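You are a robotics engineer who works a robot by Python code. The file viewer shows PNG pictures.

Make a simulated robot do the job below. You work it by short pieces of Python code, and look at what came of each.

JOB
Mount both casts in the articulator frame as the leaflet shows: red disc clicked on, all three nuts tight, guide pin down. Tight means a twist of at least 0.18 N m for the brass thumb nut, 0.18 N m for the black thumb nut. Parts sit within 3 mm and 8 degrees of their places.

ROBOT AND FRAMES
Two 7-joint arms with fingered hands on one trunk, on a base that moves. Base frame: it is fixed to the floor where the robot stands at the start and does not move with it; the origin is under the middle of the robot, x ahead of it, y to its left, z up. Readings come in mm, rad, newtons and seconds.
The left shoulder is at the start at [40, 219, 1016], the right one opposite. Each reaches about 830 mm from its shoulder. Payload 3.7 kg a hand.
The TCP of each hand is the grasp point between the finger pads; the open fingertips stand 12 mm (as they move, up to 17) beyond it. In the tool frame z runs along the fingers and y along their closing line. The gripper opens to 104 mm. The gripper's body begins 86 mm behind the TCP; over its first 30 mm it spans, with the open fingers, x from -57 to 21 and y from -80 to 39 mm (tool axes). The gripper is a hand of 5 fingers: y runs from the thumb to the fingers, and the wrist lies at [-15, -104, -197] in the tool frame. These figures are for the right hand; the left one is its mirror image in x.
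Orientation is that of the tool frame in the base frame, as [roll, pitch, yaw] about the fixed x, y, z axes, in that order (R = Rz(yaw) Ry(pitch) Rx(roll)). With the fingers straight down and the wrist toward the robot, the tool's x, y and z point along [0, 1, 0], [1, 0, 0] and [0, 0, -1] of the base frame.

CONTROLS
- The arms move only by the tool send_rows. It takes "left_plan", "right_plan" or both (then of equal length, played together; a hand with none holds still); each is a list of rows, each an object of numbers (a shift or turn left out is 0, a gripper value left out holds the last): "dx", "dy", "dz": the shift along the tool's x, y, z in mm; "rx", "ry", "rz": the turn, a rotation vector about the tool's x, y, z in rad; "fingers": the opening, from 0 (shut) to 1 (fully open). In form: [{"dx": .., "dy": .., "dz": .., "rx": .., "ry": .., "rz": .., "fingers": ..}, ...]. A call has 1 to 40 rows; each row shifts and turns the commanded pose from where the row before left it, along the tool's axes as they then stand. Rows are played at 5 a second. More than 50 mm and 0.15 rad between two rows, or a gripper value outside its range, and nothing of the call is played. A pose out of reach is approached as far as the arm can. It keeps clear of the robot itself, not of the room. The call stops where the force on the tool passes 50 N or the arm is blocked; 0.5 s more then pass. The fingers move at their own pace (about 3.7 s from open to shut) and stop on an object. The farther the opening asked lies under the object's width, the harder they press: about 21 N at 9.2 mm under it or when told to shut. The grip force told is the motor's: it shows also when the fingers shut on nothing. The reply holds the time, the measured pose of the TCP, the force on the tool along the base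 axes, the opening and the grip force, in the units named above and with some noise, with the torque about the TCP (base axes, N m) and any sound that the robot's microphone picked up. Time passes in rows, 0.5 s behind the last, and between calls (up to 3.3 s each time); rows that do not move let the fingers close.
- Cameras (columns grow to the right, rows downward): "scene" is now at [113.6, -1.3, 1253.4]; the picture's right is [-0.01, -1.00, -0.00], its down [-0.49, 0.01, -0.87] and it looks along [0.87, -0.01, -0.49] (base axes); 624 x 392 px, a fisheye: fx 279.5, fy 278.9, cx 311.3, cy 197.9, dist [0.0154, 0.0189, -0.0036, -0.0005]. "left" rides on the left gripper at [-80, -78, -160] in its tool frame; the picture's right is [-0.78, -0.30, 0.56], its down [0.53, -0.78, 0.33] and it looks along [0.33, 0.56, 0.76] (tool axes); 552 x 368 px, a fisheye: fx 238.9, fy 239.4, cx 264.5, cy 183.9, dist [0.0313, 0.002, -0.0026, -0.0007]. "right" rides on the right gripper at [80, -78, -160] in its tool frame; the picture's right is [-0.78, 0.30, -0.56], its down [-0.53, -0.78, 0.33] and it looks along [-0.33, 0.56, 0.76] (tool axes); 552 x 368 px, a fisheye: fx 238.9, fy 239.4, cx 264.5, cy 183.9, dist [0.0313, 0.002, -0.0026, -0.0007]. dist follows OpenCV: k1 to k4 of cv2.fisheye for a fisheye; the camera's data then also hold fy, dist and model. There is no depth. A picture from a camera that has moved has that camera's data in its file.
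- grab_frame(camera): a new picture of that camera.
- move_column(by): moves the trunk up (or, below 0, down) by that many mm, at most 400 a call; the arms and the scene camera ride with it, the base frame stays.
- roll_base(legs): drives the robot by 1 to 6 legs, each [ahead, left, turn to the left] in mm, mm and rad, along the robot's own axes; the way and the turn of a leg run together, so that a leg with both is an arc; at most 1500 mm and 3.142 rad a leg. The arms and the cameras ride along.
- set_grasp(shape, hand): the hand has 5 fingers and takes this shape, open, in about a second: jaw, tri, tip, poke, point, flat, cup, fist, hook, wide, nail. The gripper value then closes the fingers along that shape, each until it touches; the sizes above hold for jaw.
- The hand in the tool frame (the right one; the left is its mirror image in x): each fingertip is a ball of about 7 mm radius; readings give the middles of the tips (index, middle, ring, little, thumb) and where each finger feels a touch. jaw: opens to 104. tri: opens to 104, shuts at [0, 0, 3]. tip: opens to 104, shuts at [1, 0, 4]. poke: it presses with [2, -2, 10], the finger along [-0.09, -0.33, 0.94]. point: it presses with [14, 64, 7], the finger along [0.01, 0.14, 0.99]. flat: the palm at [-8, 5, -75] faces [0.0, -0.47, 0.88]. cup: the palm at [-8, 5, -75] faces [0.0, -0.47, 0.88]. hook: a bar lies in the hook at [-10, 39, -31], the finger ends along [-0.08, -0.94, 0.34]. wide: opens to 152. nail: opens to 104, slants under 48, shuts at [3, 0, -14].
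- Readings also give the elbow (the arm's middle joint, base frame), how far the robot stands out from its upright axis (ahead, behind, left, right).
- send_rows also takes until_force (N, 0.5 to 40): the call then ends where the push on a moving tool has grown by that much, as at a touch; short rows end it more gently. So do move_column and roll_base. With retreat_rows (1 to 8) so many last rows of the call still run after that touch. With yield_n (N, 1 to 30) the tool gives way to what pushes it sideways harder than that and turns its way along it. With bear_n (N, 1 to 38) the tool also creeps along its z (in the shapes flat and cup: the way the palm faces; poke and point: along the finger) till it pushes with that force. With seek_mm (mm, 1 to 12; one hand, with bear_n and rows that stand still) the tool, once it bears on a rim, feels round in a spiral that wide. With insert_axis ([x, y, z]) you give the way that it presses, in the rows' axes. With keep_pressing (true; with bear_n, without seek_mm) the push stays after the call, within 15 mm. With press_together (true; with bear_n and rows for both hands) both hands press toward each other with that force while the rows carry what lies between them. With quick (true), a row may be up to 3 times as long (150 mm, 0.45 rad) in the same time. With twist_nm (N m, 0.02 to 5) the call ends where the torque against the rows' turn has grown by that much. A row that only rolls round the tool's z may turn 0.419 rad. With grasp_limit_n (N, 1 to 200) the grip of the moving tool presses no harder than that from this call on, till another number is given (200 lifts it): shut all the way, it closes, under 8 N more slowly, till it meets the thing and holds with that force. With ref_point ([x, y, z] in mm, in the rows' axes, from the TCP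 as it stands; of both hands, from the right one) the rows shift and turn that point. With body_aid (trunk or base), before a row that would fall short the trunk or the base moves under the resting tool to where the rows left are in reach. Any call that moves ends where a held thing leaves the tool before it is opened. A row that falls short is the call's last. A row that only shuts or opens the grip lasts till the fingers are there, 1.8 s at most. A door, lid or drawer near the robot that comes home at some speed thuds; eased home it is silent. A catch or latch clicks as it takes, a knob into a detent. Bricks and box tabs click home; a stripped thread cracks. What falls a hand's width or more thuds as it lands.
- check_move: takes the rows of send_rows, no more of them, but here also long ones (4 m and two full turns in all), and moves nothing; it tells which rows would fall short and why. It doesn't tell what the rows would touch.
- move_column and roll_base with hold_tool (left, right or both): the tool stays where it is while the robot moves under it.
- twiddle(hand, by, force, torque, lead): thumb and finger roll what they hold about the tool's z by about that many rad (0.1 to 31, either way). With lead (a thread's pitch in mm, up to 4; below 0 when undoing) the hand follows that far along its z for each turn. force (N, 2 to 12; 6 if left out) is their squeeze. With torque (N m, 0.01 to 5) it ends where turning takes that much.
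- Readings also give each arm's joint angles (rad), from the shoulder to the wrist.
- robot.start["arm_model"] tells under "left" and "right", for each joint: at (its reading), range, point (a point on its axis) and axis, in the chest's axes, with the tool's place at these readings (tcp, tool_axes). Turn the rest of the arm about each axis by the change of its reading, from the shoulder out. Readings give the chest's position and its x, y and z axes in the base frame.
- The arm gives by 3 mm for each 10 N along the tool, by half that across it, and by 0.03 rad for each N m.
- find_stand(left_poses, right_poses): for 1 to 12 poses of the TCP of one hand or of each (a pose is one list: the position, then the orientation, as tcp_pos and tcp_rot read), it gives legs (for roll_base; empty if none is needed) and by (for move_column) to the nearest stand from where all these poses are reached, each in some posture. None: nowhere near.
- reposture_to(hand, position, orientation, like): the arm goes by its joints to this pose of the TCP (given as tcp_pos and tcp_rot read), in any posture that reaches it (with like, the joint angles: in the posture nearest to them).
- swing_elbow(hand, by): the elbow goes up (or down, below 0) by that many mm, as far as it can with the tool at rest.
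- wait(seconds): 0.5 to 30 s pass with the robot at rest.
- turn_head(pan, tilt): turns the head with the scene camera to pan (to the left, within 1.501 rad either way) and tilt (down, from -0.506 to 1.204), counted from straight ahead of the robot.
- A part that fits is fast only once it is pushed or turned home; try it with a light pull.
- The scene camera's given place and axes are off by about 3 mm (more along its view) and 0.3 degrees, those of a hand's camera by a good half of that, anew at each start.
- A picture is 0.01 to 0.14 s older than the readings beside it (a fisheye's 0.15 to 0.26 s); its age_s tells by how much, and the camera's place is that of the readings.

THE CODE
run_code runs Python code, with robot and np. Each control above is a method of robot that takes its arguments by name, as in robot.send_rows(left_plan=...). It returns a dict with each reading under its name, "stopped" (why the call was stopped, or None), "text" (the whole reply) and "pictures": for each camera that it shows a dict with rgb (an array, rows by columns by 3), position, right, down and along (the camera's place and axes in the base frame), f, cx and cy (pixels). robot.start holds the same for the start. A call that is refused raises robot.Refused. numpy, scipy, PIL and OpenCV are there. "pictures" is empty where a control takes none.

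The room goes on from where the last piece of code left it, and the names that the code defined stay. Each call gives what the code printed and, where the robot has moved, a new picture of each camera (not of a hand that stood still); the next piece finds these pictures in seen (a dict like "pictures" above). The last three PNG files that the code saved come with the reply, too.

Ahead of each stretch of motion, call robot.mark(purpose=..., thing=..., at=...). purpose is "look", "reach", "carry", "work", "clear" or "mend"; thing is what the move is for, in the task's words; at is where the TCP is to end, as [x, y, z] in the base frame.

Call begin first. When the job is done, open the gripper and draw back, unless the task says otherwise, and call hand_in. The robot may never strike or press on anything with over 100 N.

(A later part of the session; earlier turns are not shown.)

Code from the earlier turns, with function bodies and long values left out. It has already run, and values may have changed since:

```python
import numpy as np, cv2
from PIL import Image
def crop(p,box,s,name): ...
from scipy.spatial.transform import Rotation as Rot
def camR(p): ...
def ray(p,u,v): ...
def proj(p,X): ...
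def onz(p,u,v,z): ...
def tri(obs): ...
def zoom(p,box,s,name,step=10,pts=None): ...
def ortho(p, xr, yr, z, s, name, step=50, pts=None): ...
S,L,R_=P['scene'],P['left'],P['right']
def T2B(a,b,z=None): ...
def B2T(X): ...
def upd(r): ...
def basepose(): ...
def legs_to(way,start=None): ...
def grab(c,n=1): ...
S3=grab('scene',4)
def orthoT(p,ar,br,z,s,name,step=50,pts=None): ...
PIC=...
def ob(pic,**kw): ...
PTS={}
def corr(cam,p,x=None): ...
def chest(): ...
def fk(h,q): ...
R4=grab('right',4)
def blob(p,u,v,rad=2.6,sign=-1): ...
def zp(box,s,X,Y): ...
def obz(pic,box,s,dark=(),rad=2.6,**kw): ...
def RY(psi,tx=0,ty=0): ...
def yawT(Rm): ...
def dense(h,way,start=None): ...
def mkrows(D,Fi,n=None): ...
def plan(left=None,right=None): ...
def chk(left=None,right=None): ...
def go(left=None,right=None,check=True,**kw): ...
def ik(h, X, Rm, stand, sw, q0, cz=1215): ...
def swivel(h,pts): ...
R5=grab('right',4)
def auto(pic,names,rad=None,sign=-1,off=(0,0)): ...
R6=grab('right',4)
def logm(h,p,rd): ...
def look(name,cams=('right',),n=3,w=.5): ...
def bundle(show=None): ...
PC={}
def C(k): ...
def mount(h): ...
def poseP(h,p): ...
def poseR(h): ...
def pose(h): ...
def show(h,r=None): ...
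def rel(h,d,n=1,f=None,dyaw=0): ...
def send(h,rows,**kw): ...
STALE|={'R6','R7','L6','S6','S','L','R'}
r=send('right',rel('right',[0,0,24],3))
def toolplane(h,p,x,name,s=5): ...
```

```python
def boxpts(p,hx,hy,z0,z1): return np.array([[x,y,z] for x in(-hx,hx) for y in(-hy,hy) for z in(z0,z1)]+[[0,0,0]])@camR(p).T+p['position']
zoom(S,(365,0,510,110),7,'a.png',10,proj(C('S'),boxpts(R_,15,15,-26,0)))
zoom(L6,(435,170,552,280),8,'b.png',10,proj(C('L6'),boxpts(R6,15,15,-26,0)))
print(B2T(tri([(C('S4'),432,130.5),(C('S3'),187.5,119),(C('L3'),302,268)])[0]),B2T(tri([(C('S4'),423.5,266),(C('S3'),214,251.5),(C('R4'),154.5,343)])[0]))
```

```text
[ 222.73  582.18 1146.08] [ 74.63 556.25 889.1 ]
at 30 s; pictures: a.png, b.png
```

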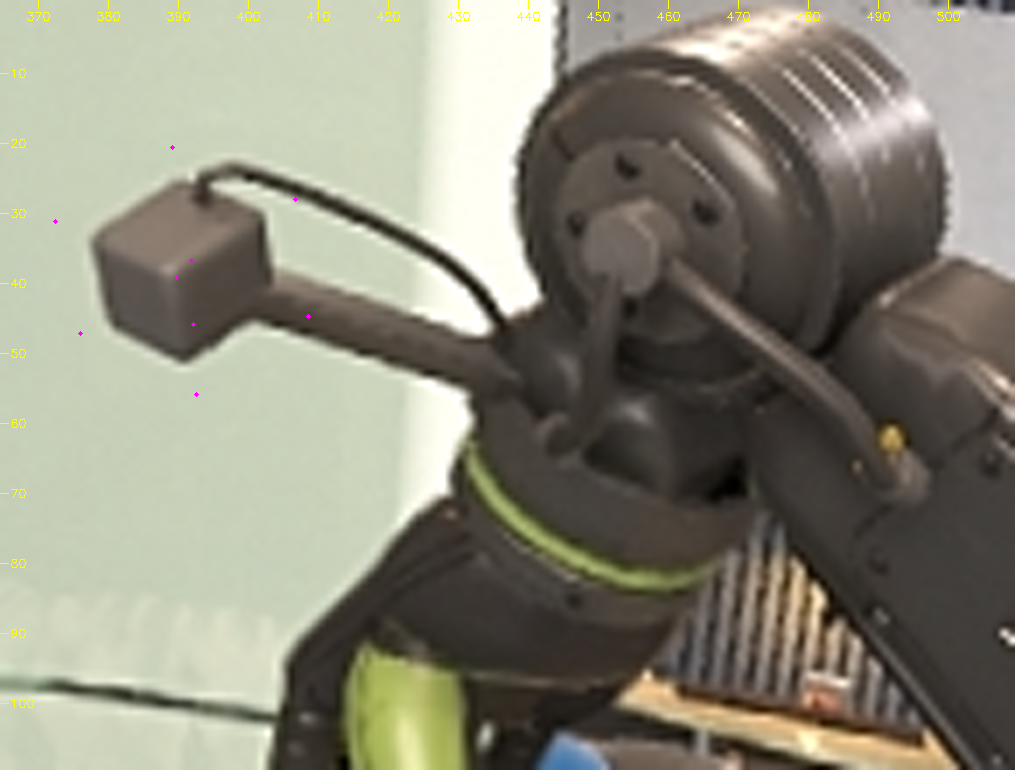

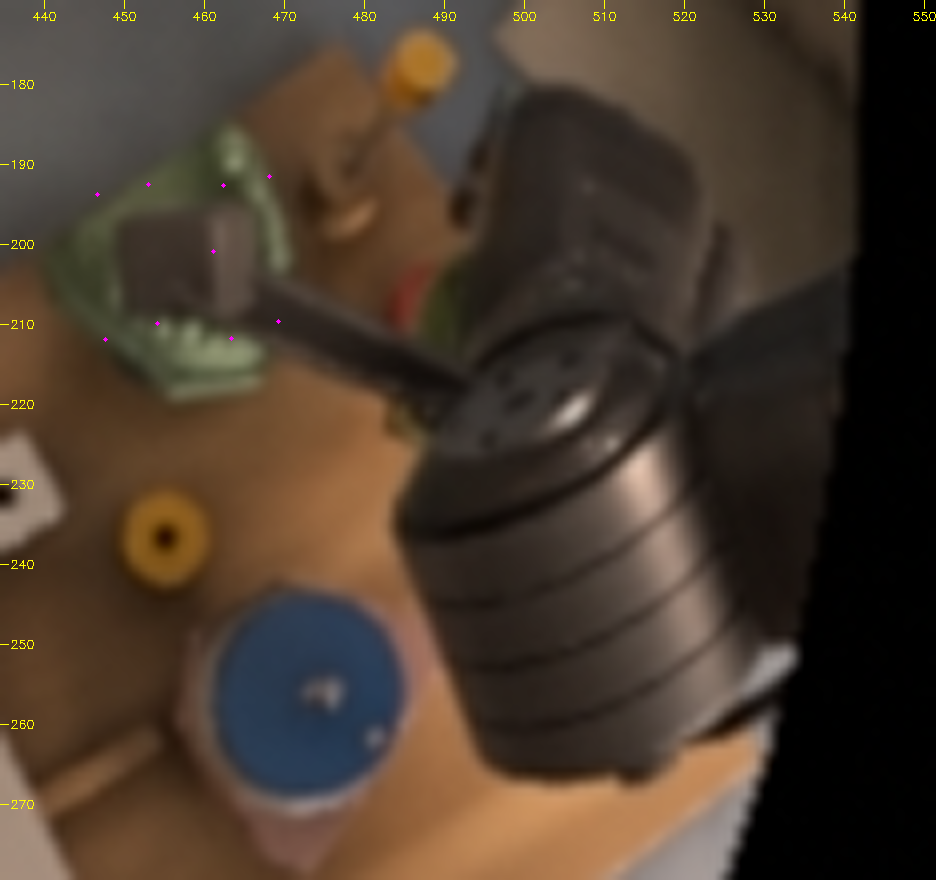

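```python
LF=np.array([[75,556,885],[147,144,885],[292,170,1146],[222.5,582,1146.]])
uu,vv=np.meshgrid(np.linspace(0,1,60),np.linspace(0,1,40)); LFP=((1-vv)[...,None]*((1-uu)[...,None]*LF[0]+uu[...,None]*LF[1])+vv[...,None]*((1-uu)[...,None]*LF[3]+uu[...,None]*LF[2])).reshape(-1,3)
SPH=np.array([[0,35,0,15],[0,-35,0,12],[-5,52,-25,20],[0,-45,-40,18],[0,20,-75,25],[-35,20,-70,28],[0,-35,-80,22],[-20,-25,-110,36],[-15,-65,-145,36],[-15,-104,-197,55],[84,-84,-168,20],[45,-85,-170,10]],float)
def sph(h,p,Rm):
    c=SPH[:,:3]*([-1,1,1] if h=='left' else 1); X=c@Rm.T+p
    return np.array([B2T(x) for x in X])
def clear(left=None,right=None):
    ds={h:(dense(h,w)[0] if w else np.r_[pose(h)[0],Rot.from_matrix(pose(h)[1]).as_quat()][None]) for h,w in (('left',left),('right',right))}
    o={'hh':1e9,'left':1e9,'right':1e9}
    for s in np.linspace(0,1,60):
        X={h:sph(h,D[int(s*(len(D)-1)),:3],Rot.from_quat(D[int(s*(len(D)-1)),3:]).as_matrix()) for h,D in ds.items()}
        o['hh']=min(o['hh'],(np.linalg.norm(X['left'][:,None]-X['right'],axis=2)-SPH[:,3]-SPH[:,3:]).min())
        for h in X: o[h]=min(o[h],(np.linalg.norm(X[h][:,None]-LFP,axis=2)-SPH[:,3:]).min())
    print('clearance',{k:round(v) for k,v in o.items()}); return min(o.values())
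wl=[((260,940,1290),RY(5),120,.83),((257,775,1070),RY(15),200,.83),((257,740,985),None,130,.83)]
wr=[((194,672,980),None,120),((170,690,1040),RY(-55),160),((70,570,1085),RY(0),200)]
if clear(wl,wr)>15 and chk(wl,wr):
    robot.mark(purpose="reach",thing="green lower cast",at=T2B(257,726,914).tolist())
    upd(robot.set_grasp(shape='tri',hand='left'))
    r=go(wl,wr); print(r['left_fingertips'])
    look('9',('left','right','scene'))
    zoom(L9,(0,0,552,368),2.3,'a.png',50,proj(C('L9'),np.array(list(PTS.values()))))
```

```text
clearance {'hh': 25, 'left': 41, 'right': 15}
at 30 s; pictures: none, as the robot has not moved
```

```python
wl=[((265,960,1290),RY(5),70,.83),((262,785,1070),RY(15),200,.83),((257,740,985),None,130,.83)]
wr=[((194,676,980),None,120),((120,690,1050),RY(-45),160),((55,570,1085),RY(0),200)]
if clear(wl,wr)>20 and chk(wl,wr):
    robot.mark(purpose="reach",thing="green lower cast",at=T2B(257,726,914).tolist())
    upd(robot.set_grasp(shape='tri',hand='left'))
    r=go(wl,wr); print(r['left_fingertips'])
    look('9',('left','right','scene'))
    zoom(L9,(0,0,552,368),2.3,'a.png',50,proj(C('L9'),np.array(list(PTS.values()))))
```

```text
clearance {'hh': 60, 'left': 41, 'right': 40}
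18 rows: ['right hand would fall short: row 15, 16, 17 (row 15: joint 4 at its end (1 is at the shoulder); short by 13.0 mm and 0.07 rad; the last pose is in reach with the trunk moved by -50.0 mm; with body_aid the robot looks for a place from which the rows are in reach)']
at 30 s; pictures: scene
```

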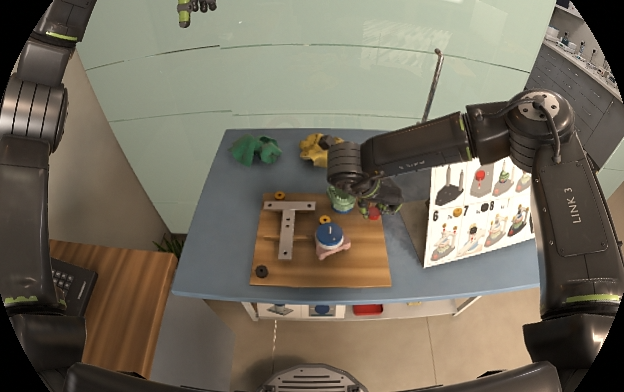

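```python
wr=[((194,676,980),None,120),((130,690,1060),RY(-45),160),((100,570,1170),RY(0),200)]
if clear(wl,wr)>20 and chk(wl,wr):
    robot.mark(purpose="reach",thing="green lower cast",at=T2B(257,726,914).tolist())
    upd(robot.set_grasp(shape='tri',hand='left'))
    r=go(wl,wr); print(r['left_fingertips'])
    look('9',('left','right','scene'))
    zoom(L9,(0,0,552,368),2.3,'a.png',50,proj(C('L9'),np.array(list(PTS.values()))))
```

```text
clearance {'hh': 24, 'left': 41, 'right': 37}
18 rows: ['every row is in reach']
left T [255.18 739.22 985.17] read [255.92 738.01 986.8 ] yaw 14.86 tilt [-0.1   0.03] F [ 0.09 -0.3   0.4 ] M [ 0.   -0.02 -0.02] open 85.0 grip 0.1 
   q [1.401, -0.003, -1.45, 1.349, 0.728, -1.639, 1.529] elbow [  57. 1006. 1164.]
   stopped: None t 35.3 {'right_touch': [[6.1, 17.4, 2.5], [-7.1, 16.3, 3.5], None, None, [0.3, -13.9, 2.0]], "left joints allow a turn about the tool's z of": [2.269, -0.873], "right joints allow a turn about the tool's z of": [5.411, -0.698]}
right T [  99.53  569.43 1170.36] read [  99.37  569.48 1170.9 ] yaw 0.01 tilt [-0.04 -0.  ] F [-0.12  0.16 -0.3 ] M [-0.02  0.01 -0.02] open 26.7 grip 20.6 
   q [2.416, 1.159, -1.897, 2.293, -1.613, 1.419, -2.007] elbow [-148.  305. 1320.]
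   stopped: None t 35.3 {'right_touch': [[6.1, 17.4, 2.5], [-7.1, 16.3, 3.5], None, None, [0.3, -13.9, 2.0]], "left joints allow a turn about the tool's z of": [2.269, -0.873], "right joints allow a turn about the tool's z of": [5.411, -0.698]}
[[-9.0, 48.9, 3.9], [8.9, 49.9, 3.8], [25.6, -6.7, -55.5], [36.7, -8.0, -61.6], [0.4, -51.4, 2.5]]
at 36 s; pictures: scene, right, left, a.png
```

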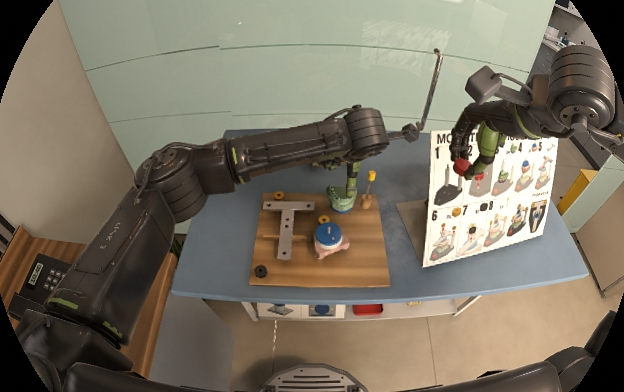

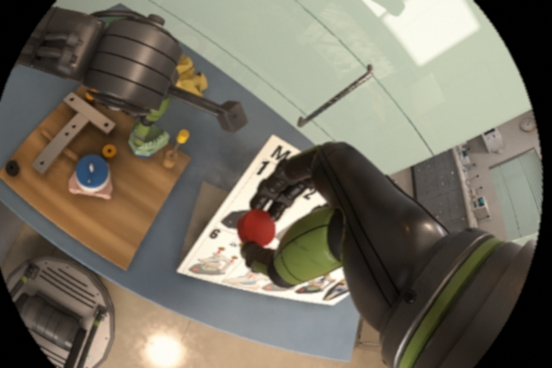

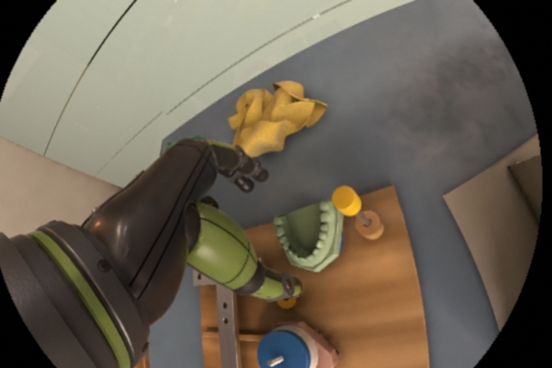

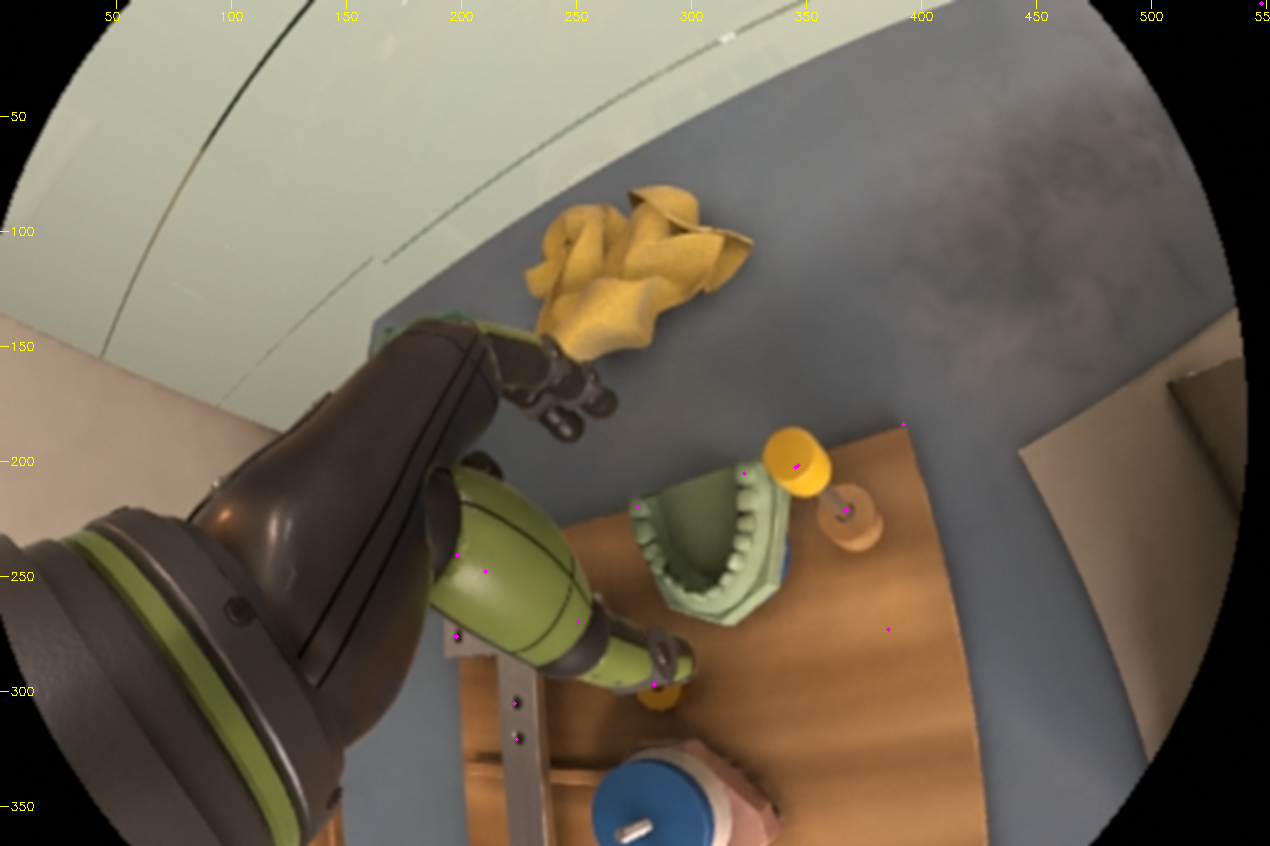

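```python
auto('L9',['tL','tP','tS'],rad=4)
auto('R9',['tL','tR','tP','tS','tG','nut2'],rad=3)
bundle([])
POLY=np.array([[-37.8,0],[-25,25.4],[18.6,40.2],[33,37.4],[33,-37.4],[18.6,-40.2],[-25,-25.4]])
def polypts(c,yaw,z,poly=POLY,n=8):
    Rz=Rot.from_euler('z',np.radians(yaw)).as_matrix()[:2,:2]; q=poly@Rz.T+c
    return np.array([T2B(*(q[i]+(q[(i+1)%len(q)]-q[i])*t),z) for i in range(len(q)) for t in np.arange(n)/n])
def circ(c,rad,z,n=48): return np.array([T2B(c[0]+rad*np.cos(t),c[1]+rad*np.sin(t),z) for t in np.arange(n)*2*np.pi/n])
LC=np.array([256.1,731.7])
zoom(L9,(265,180,395,285),9,'a.png',10)
zoom(L9,(265,180,395,285),9,'b.png',10,proj(C('L9'),np.vstack([polypts(LC,1.05,916),polypts(LC,1.05,904),circ(LC,29,889)])))
zoom(S3,(145,160,205,215),16,'c.png',10,proj(C('S3'),np.vstack([polypts(LC,1.05,916),circ(LC,29,889)])))
```

```text
tL [1.3  0.18]; tP [ 1.75 -0.1 ]; tS [1.93 0.23]; 
tL [0.54 0.4 ]; tR [0.65 0.53]; tP [0.6  0.65]; tS [0.6  0.57]; tG [0.61 0.48]; nut2 [0.7  0.73]; 
scene [ 1.06 -0.44 -2.73] [-0.05  0.03  0.04]
left [-0.22  0.82  0.27] [-0.06  0.15  0.06]
right [-0.24 -0.9   1.47] [-0.05  0.03  0.1 ]
{'L': [0.6, 0.2, 0.1], 'L3': [0.0, 1.6, 0.7], 'L4': [1.3, -0.2, -0.1], 'L6': [0.5, -0.1, -0.4], 'L9': [-0.4, -0.0, -0.0], 'R': [0.4, -0.2, 0.5], 'R3': [0.4, -0.3, -0.0], 'R4': [1.2, 0.7, -1.5], 'R5': [-1.2, 0.2, 0.6], 'R6': [0.5, 0.7, -0.4], 'R7': [-1.9, -0.0, -0.8], 'R8': [0.2, -0.2, 0.5], 'R9': [-0.2, -0.1, -0.2], 'S': [0.7, 0.2, 0.9], 'S3': [-0.6, -0.6, -0.2], 'S4': [0.3, 0.1, -0.7], 'S6': [-0.1, 0.0, -0.4]}
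at 36 s; pictures: a.png, b.png, c.png
```

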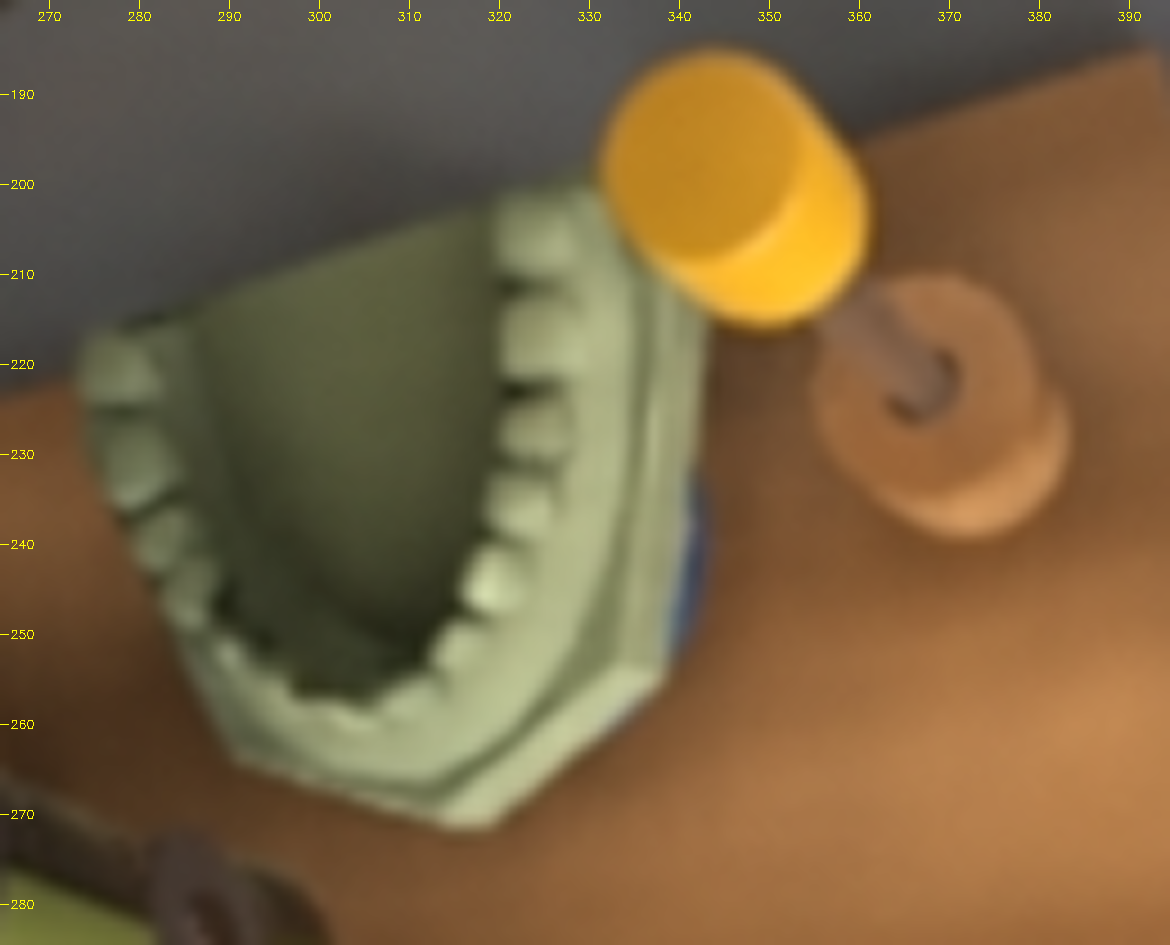

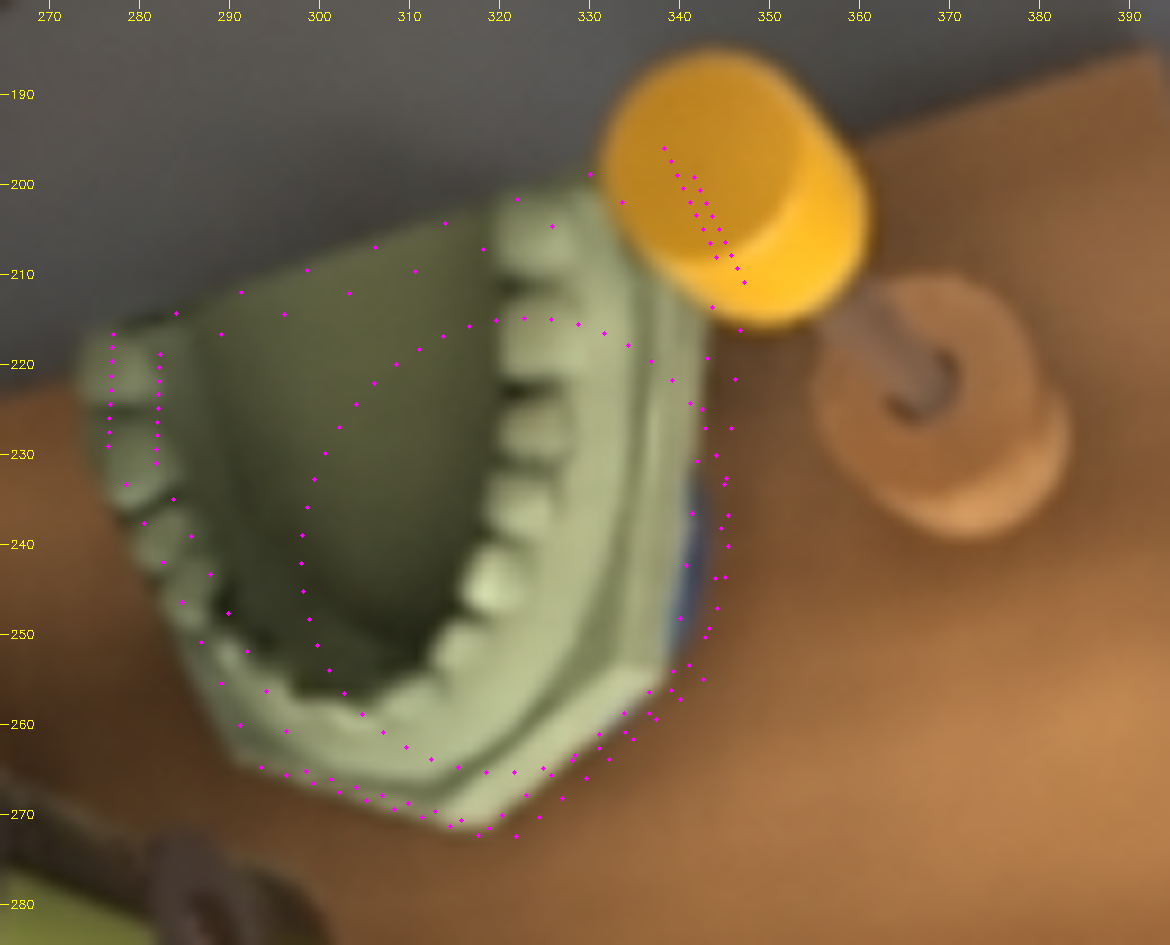

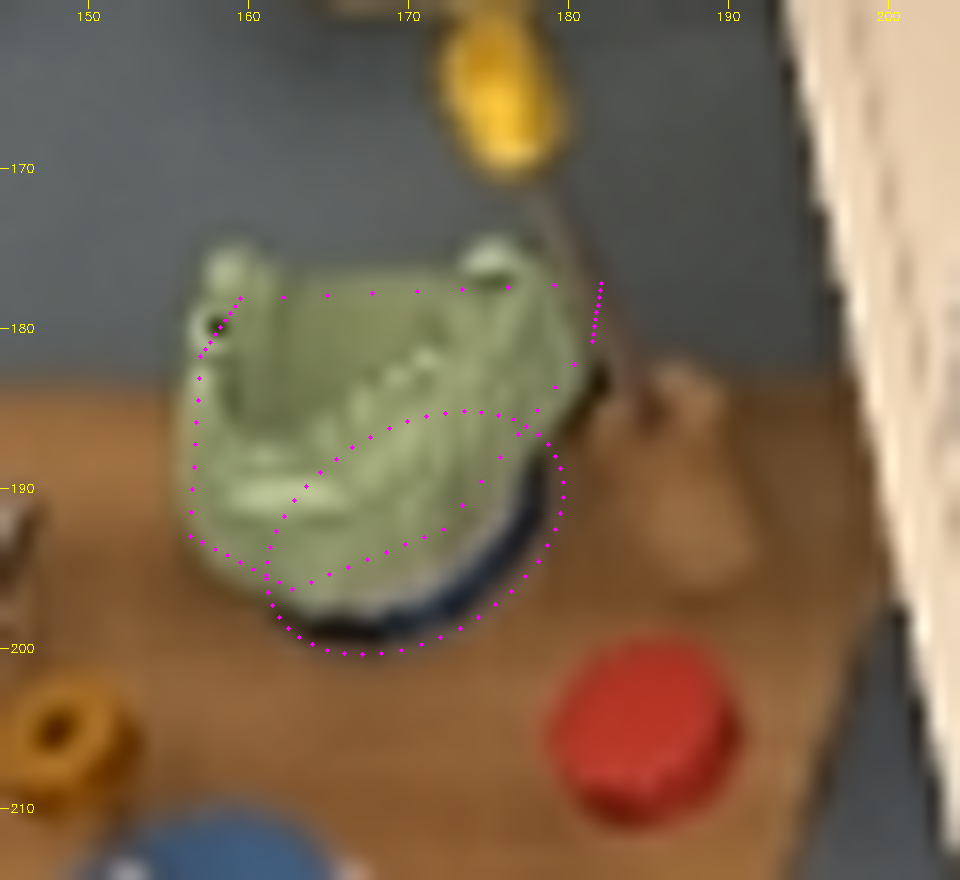

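```python
obz('L9',(265,180),9,apex=(428,803),canR=(617,667),canL=(236,762),molL=(115,367),molR=(527,228),bBR=(1152,48),hold=(923,385))
zoom(R7,(70,135,225,280),8,'a.png',10)
```

```text
at 36 s; pictures: a.png
```

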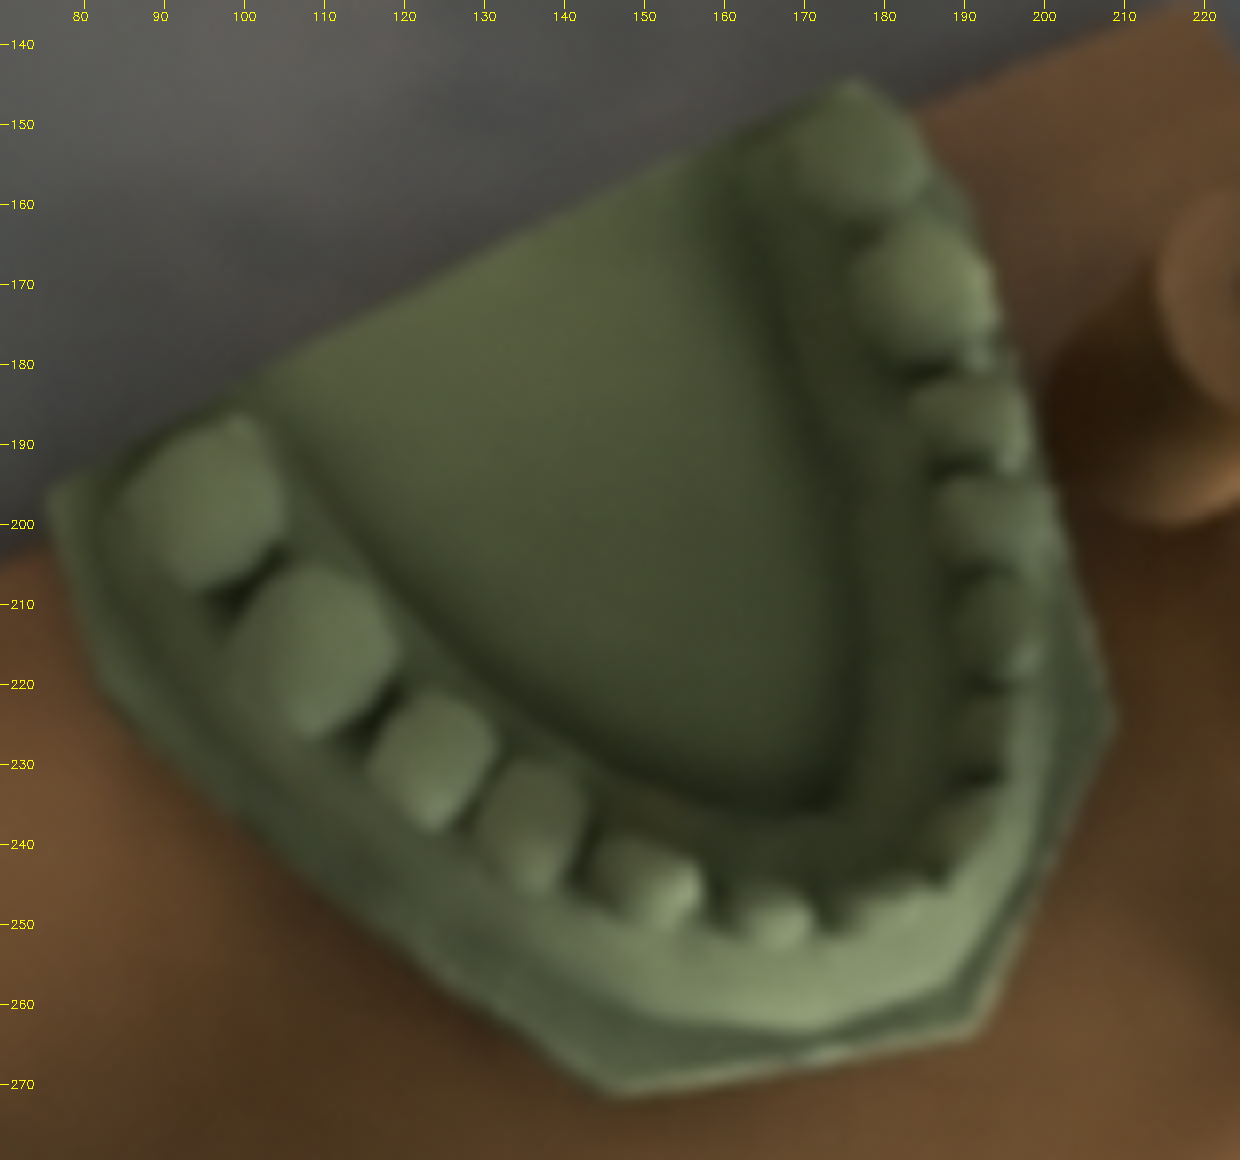

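```python
obz('R7',(70,135),8,apex=(974,1026),canR=(1120,722),canL=(613,1091),molL=(208,495),molR=(868,152))
bundle(['apex','canR','canL','molL','molR','bBR','hold','nut2','tS'])
zt=np.mean([PTS[n][2] for n in('apex','canR','canL')])
cs=np.array([B2T(onz(C('R7'),*zp((70,135),8,*q),zt))[:2] for q in [(974,1026),(613,1091),(98,680),(45,492),(858,72),(968,195),(1120,722)]]); print(zt,cs)
def zof(k,uv,X):
    zs=np.arange(860,1060,.1); e=np.linalg.norm(proj(C(k),np.c_[np.tile(X[:2],(len(zs),1)),zs])-uv,axis=1); return zs[e.argmin()],e.min()
print(zof('L9',zp((265,180),9,487,828),PTS['apex']),zof('L9',zp((265,180),9,665,680),PTS['canR']))
orthoT(C('L9'),(205,300),(680,785),889,8,'a.png',10)
orthoT(C('R5'),(80,170),(660,750),936,8,'b.png',10)
orthoT(C('R4'),(70,170),(650,750),918,8,'c.png',10);
```

```text
scene [ 0.81 -0.07 -3.14] [-0.02  0.04  0.  ]
left [ 0.09  0.72 -0.53] [-0.05  0.11  0.08]
right [-0.34 -0.76  1.33] [-0.05  0.02  0.11]
{'L': [0.5, 0.3, 0.4], 'L3': [-0.0, 1.9, 1.1], 'L4': [1.2, -0.0, 0.2], 'L6': [0.3, 0.0, -0.2], 'L9': [-0.3, -0.2, -0.3], 'R': [0.5, -0.1, 0.6], 'R3': [0.5, -0.3, -0.0], 'R4': [1.1, 0.6, -1.3], 'R5': [-1.3, 0.2, 0.5], 'R6': [0.4, 0.7, -0.4], 'R7': [-1.9, -0.0, -0.7], 'R8': [0.2, -0.2, 0.5], 'R9': [-0.2, -0.1, -0.2], 'S': [0.9, 0.3, 0.9], 'S3': [-0.6, -0.7, -0.2], 'S4': [0.2, 0.3, -0.8], 'S6': [-0.2, 0.1, -0.4]}
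tS [172.21 863.23 910.14] sd [0.82 0.85 1.34] err {'S4': 0.1, 'R4': 0.3, 'L4': 0.0, 'S3': 0.1, 'L3': 0.2, 'R5': 0.2, 'L6': 0.1, 'S6': 0.1, 'L9': 0.4, 'R9': 0.1}
nut2 [197.61 777.85 902.68] sd [0.74 0.76 1.32] err {'S4': 0.1, 'R4': 0.2, 'L4': 0.1, 'S3': 0.1, 'L3': 0.2, 'R5': 0.3, 'R6': 0.2, 'S6': 0.1, 'R7': 0.1, 'R8': 0.1, 'R9': 0.2}
bBR [292.73 637.35 888.79] sd [0.73 0.87 1.74] err {'S4': 0.3, 'R4': 0.3, 'L4': 0.2, 'R5': 0.4, 'L9': 0.3}
hold [254.65 671.73 916.96] sd [0.73 0.77 1.54] err {'R5': 0.3, 'S4': 0.5, 'L4': 0.4, 'L9': 0.3}
molL [277.77 760.07 932.87] sd [0.77 0.73 1.41] err {'R5': 0.2, 'S4': 0.3, 'L9': 0.1, 'R7': 0.2}
molR [278.04 706.76 934.47] sd [0.71 0.76 1.38] err {'R5': 0.3, 'S4': 0.3, 'L9': 0.6, 'R7': 0.1}
apex [220.75 732.93 923.88] sd [0.74 0.75 1.42] err {'L9': 1.2, 'R7': 0.4}
canR [232.19 709.31 923.1 ] sd [0.72 0.73 1.41] err {'L9': 0.0, 'R7': 0.0}
canL [231.49 756.73 920.75] sd [0.74 0.75 1.46] err {'L9': 0.5, 'R7': 0.2}
922.5784198535212 [[220.37 732.67]
 [231.72 756.85]
 [273.43 772.29]
 [286.64 769.63]
 [288.18 697.82]
 [274.59 695.06]
 [232.16 709.08]]
(np.float64(905.8000000000104), np.float64(1.1986193794380795)) (np.float64(905.3000000000103), np.float64(0.09860376907627501))
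at 36 s; pictures: a.png, b.png, c.png
```

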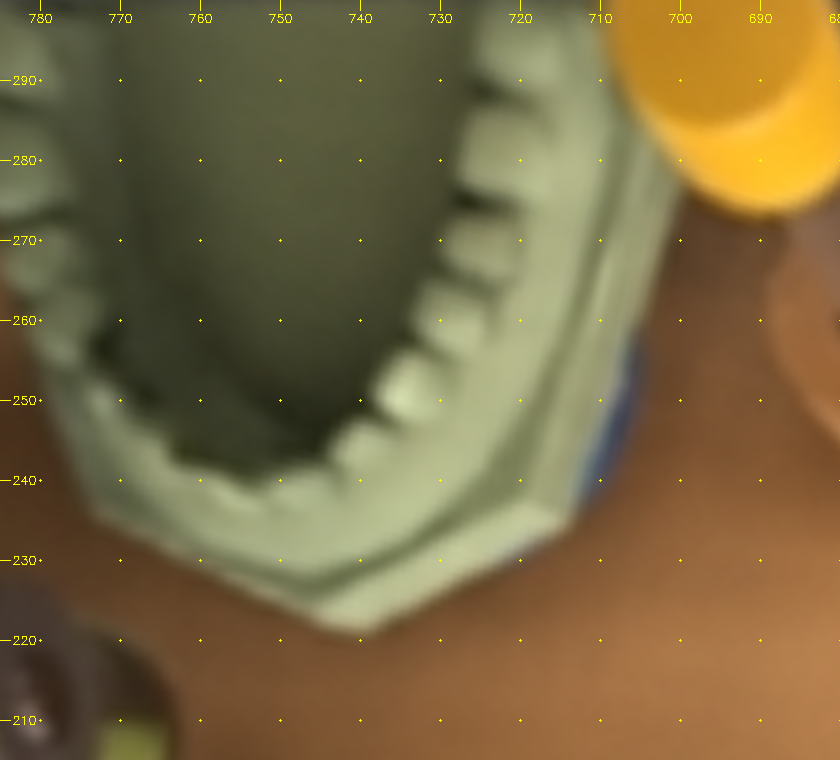

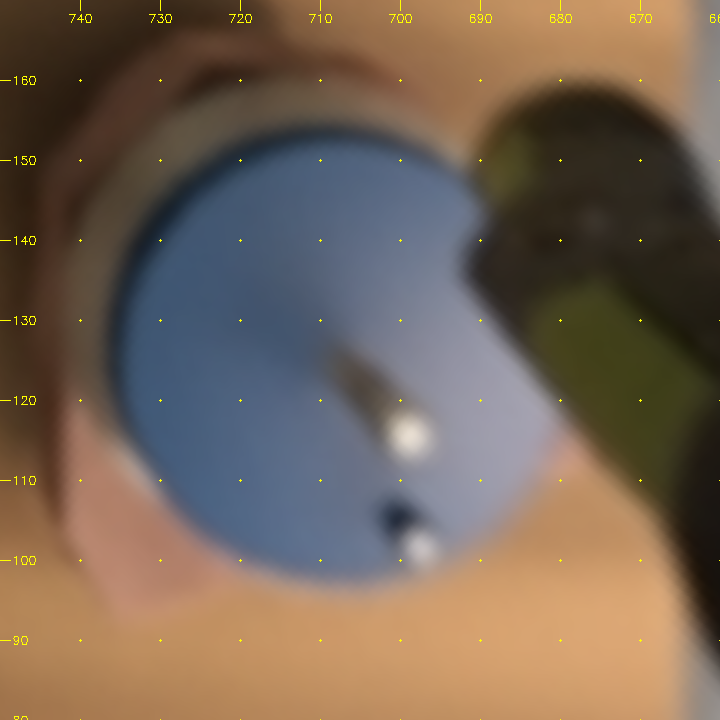

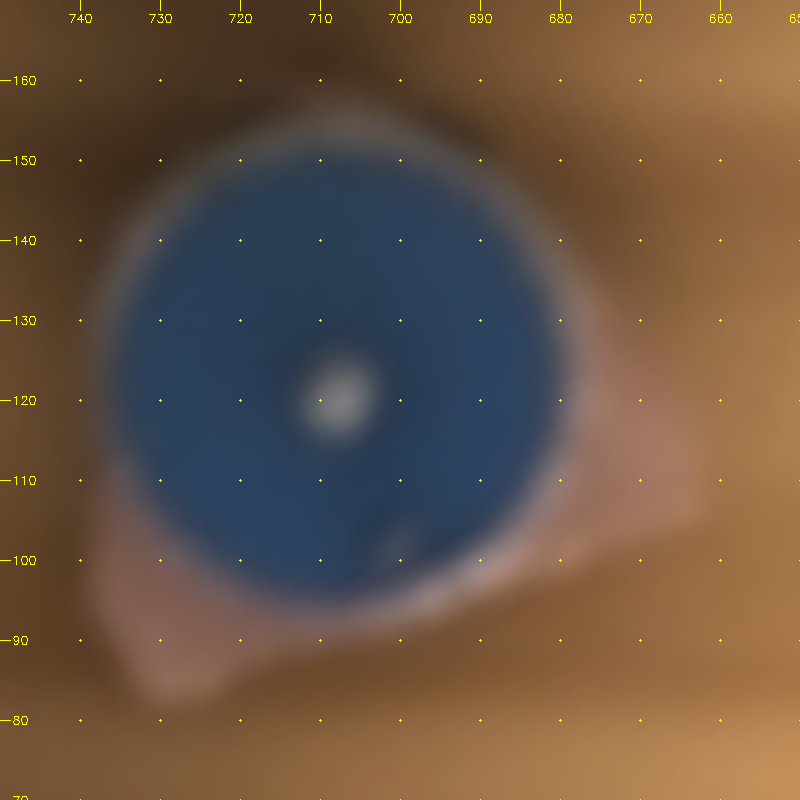

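```python
LC=np.array([254.2,733.2]); Rz=Rot.from_euler('z',np.radians(.9)).as_matrix()[:2,:2]; POLY=(cs-LC)@Rz; print(POLY)
POLY=(POLY+np.r_[POLY[:1],POLY[:0:-1]]*[1,-1])/2
def poseC(k):
    h,p=PIC[k]; return poseP(h,corr(h,p,PC.get(k,np.zeros(6))))
p=B2T(poseC('L9')[0]); print(p); d=np.array([257.2,727.7,918])-p; q=B2T(pose('left')[0])+d
r=go(left=[((q[0],q[1],955),RY(15),80,.8),(q,None,60)])
look('10',('left',))
zoom(L10,(220,150,360,300),7,'a.png',10,proj(C('L10'),np.vstack([polypts(LC,.9,922.6,POLY),polypts(LC,.9,906,POLY)])))
```

```text
[[-33.84  -0.  ]
 [-22.1   24.  ]
 [ 19.84  38.78]
 [ 33.01  35.92]
 [ 33.42 -35.91]
 [ 19.79 -38.46]
 [-22.42 -23.77]]
[255.25 739.   985.63]
left T [256.44 727.28 917.64] read [256.16 727.36 918.9 ] yaw 14.78 tilt [-0.12  0.06] F [-0.33 -0.23  0.1 ] M [-0.   -0.05 -0.01] open 81.7 grip 0.2 
   q [1.304, -0.047, -1.536, 1.251, 0.653, -1.524, 1.573] elbow [  51.  993. 1135.]
   stopped: None t 37.9 {'right_touch': [[6.3, 16.0, 4.0], [-8.3, 15.9, 2.8], None, None, [-0.6, -13.7, 1.4]], "left joints allow a turn about the tool's z of": [2.094, -0.698]}
at 38 s; pictures: scene, left, a.png
```

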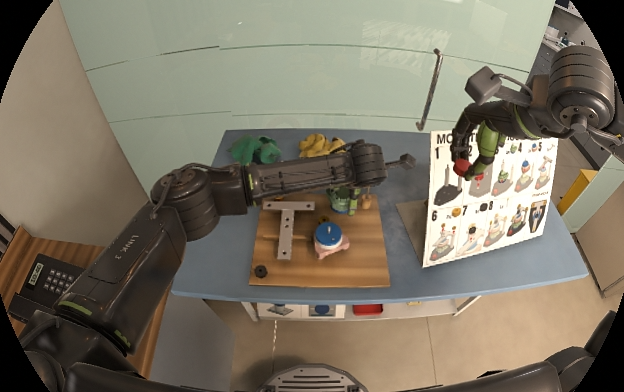

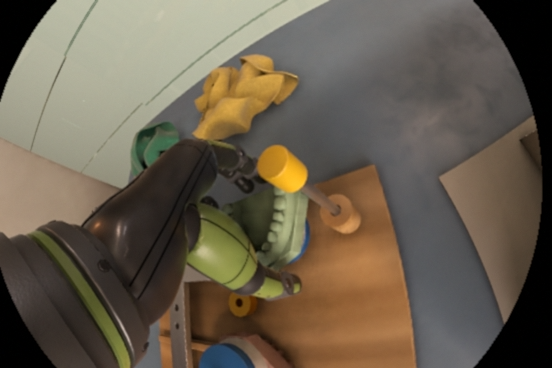

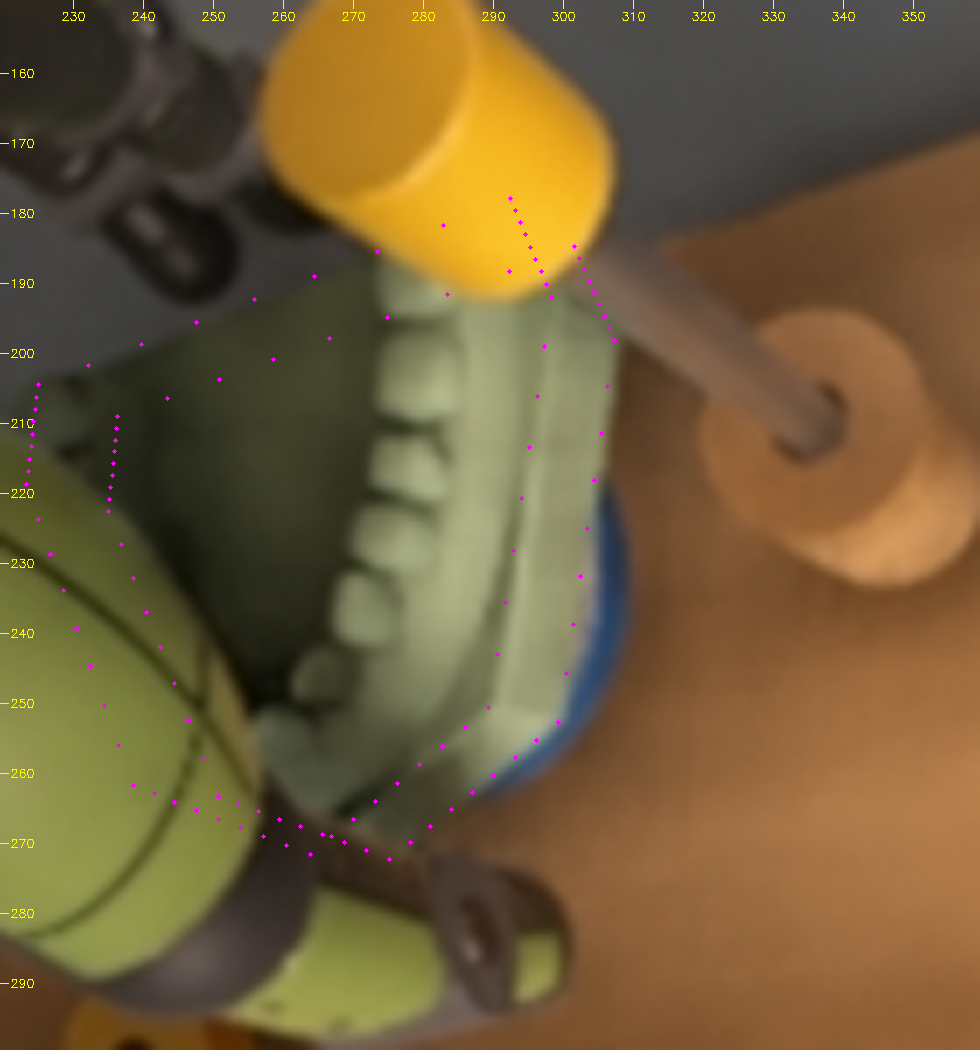

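```python
orthoT(C('L10'),(205,300),(680,785),888.5,8,'b.png',10,[B2T(x) for x in circ(LC,28,888.5)])
r=send('left',[{'fingers':.7},{'fingers':.47},{},{}]); print(r['left_fingertips'])
robot.mark(purpose="carry",thing="green lower cast",at=T2B(471,211,925).tolist())
r=send('left',rel('left',[0,3,24],3)); print(r['left_fingertips'])
look('11',('left',))
zoom(L11,(220,150,360,300),7,'a.png',10,proj(C('L10'),np.vstack([polypts(LC,.9,922.6,POLY),polypts(LC,.9,906,POLY)])))
```

```text
left T [256.75 727.04 917.45] read [256.34 727.12 918.6 ] yaw 14.79 tilt [-0.04  0.07] F [-0.84  0.14  0.2 ] M [-0.06  0.05  0.02] open 55.6 grip 16.5 
   q [1.302, -0.047, -1.534, 1.25, 0.653, -1.524, 1.571] elbow [  48.  991. 1135.]
   stopped: None t 40.3 {'left_mean force': [0.01, -0.03, 0.01], 'left_touch': [[-8.5, 31.1, 4.5], [9.7, 34.0, 4.6], None, None, [-0.6, -30.8, 3.3]], 'right_mean force': [-0.19, -0.1, -0.18], 'right_touch': [[5.9, 16.3, 4.4], [-8.1, 16.4, 2.7], None, None, [1.1, -13.5, 2.1]], "left joints allow a turn about the tool's z of": [2.094, -0.698]}
[[-8.9, 34.8, 4.5], [8.6, 38.8, 3.7], [24.9, -6.8, -63.2], [35.5, -6.9, -69.3], [-0.9, -35.6, 3.3]]
left T [256.17 730.57 940.22] read [256.18 730.08 941.6 ] yaw 14.74 tilt [-0.1   0.06] F [ 0.26 -0.19 -1.  ] M [-0.01  0.    0.01] open 55.6 grip 15.8 
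   q [1.335, -0.033, -1.503, 1.286, 0.675, -1.564, 1.555] elbow [  53.  999. 1143.]
   stopped: None t 41.3 {'left_touch': [[-7.3, 29.7, 3.3], [8.9, 33.7, 3.1], None, None, [1.2, -32.2, 3.1]], 'right_touch': [[6.4, 16.5, 4.0], [-6.7, 15.8, 3.3], None, None, [-0.2, -14.2, 2.5]], "left joints allow a turn about the tool's z of": [2.094, -0.698]}
[[-8.9, 34.8, 4.5], [8.6, 39.2, 4.2], [25.9, -3.5, -66.4], [36.9, -5.6, -71.0], [-0.9, -35.6, 3.3]]
at 42 s; pictures: scene, left, b.png, a.png
```

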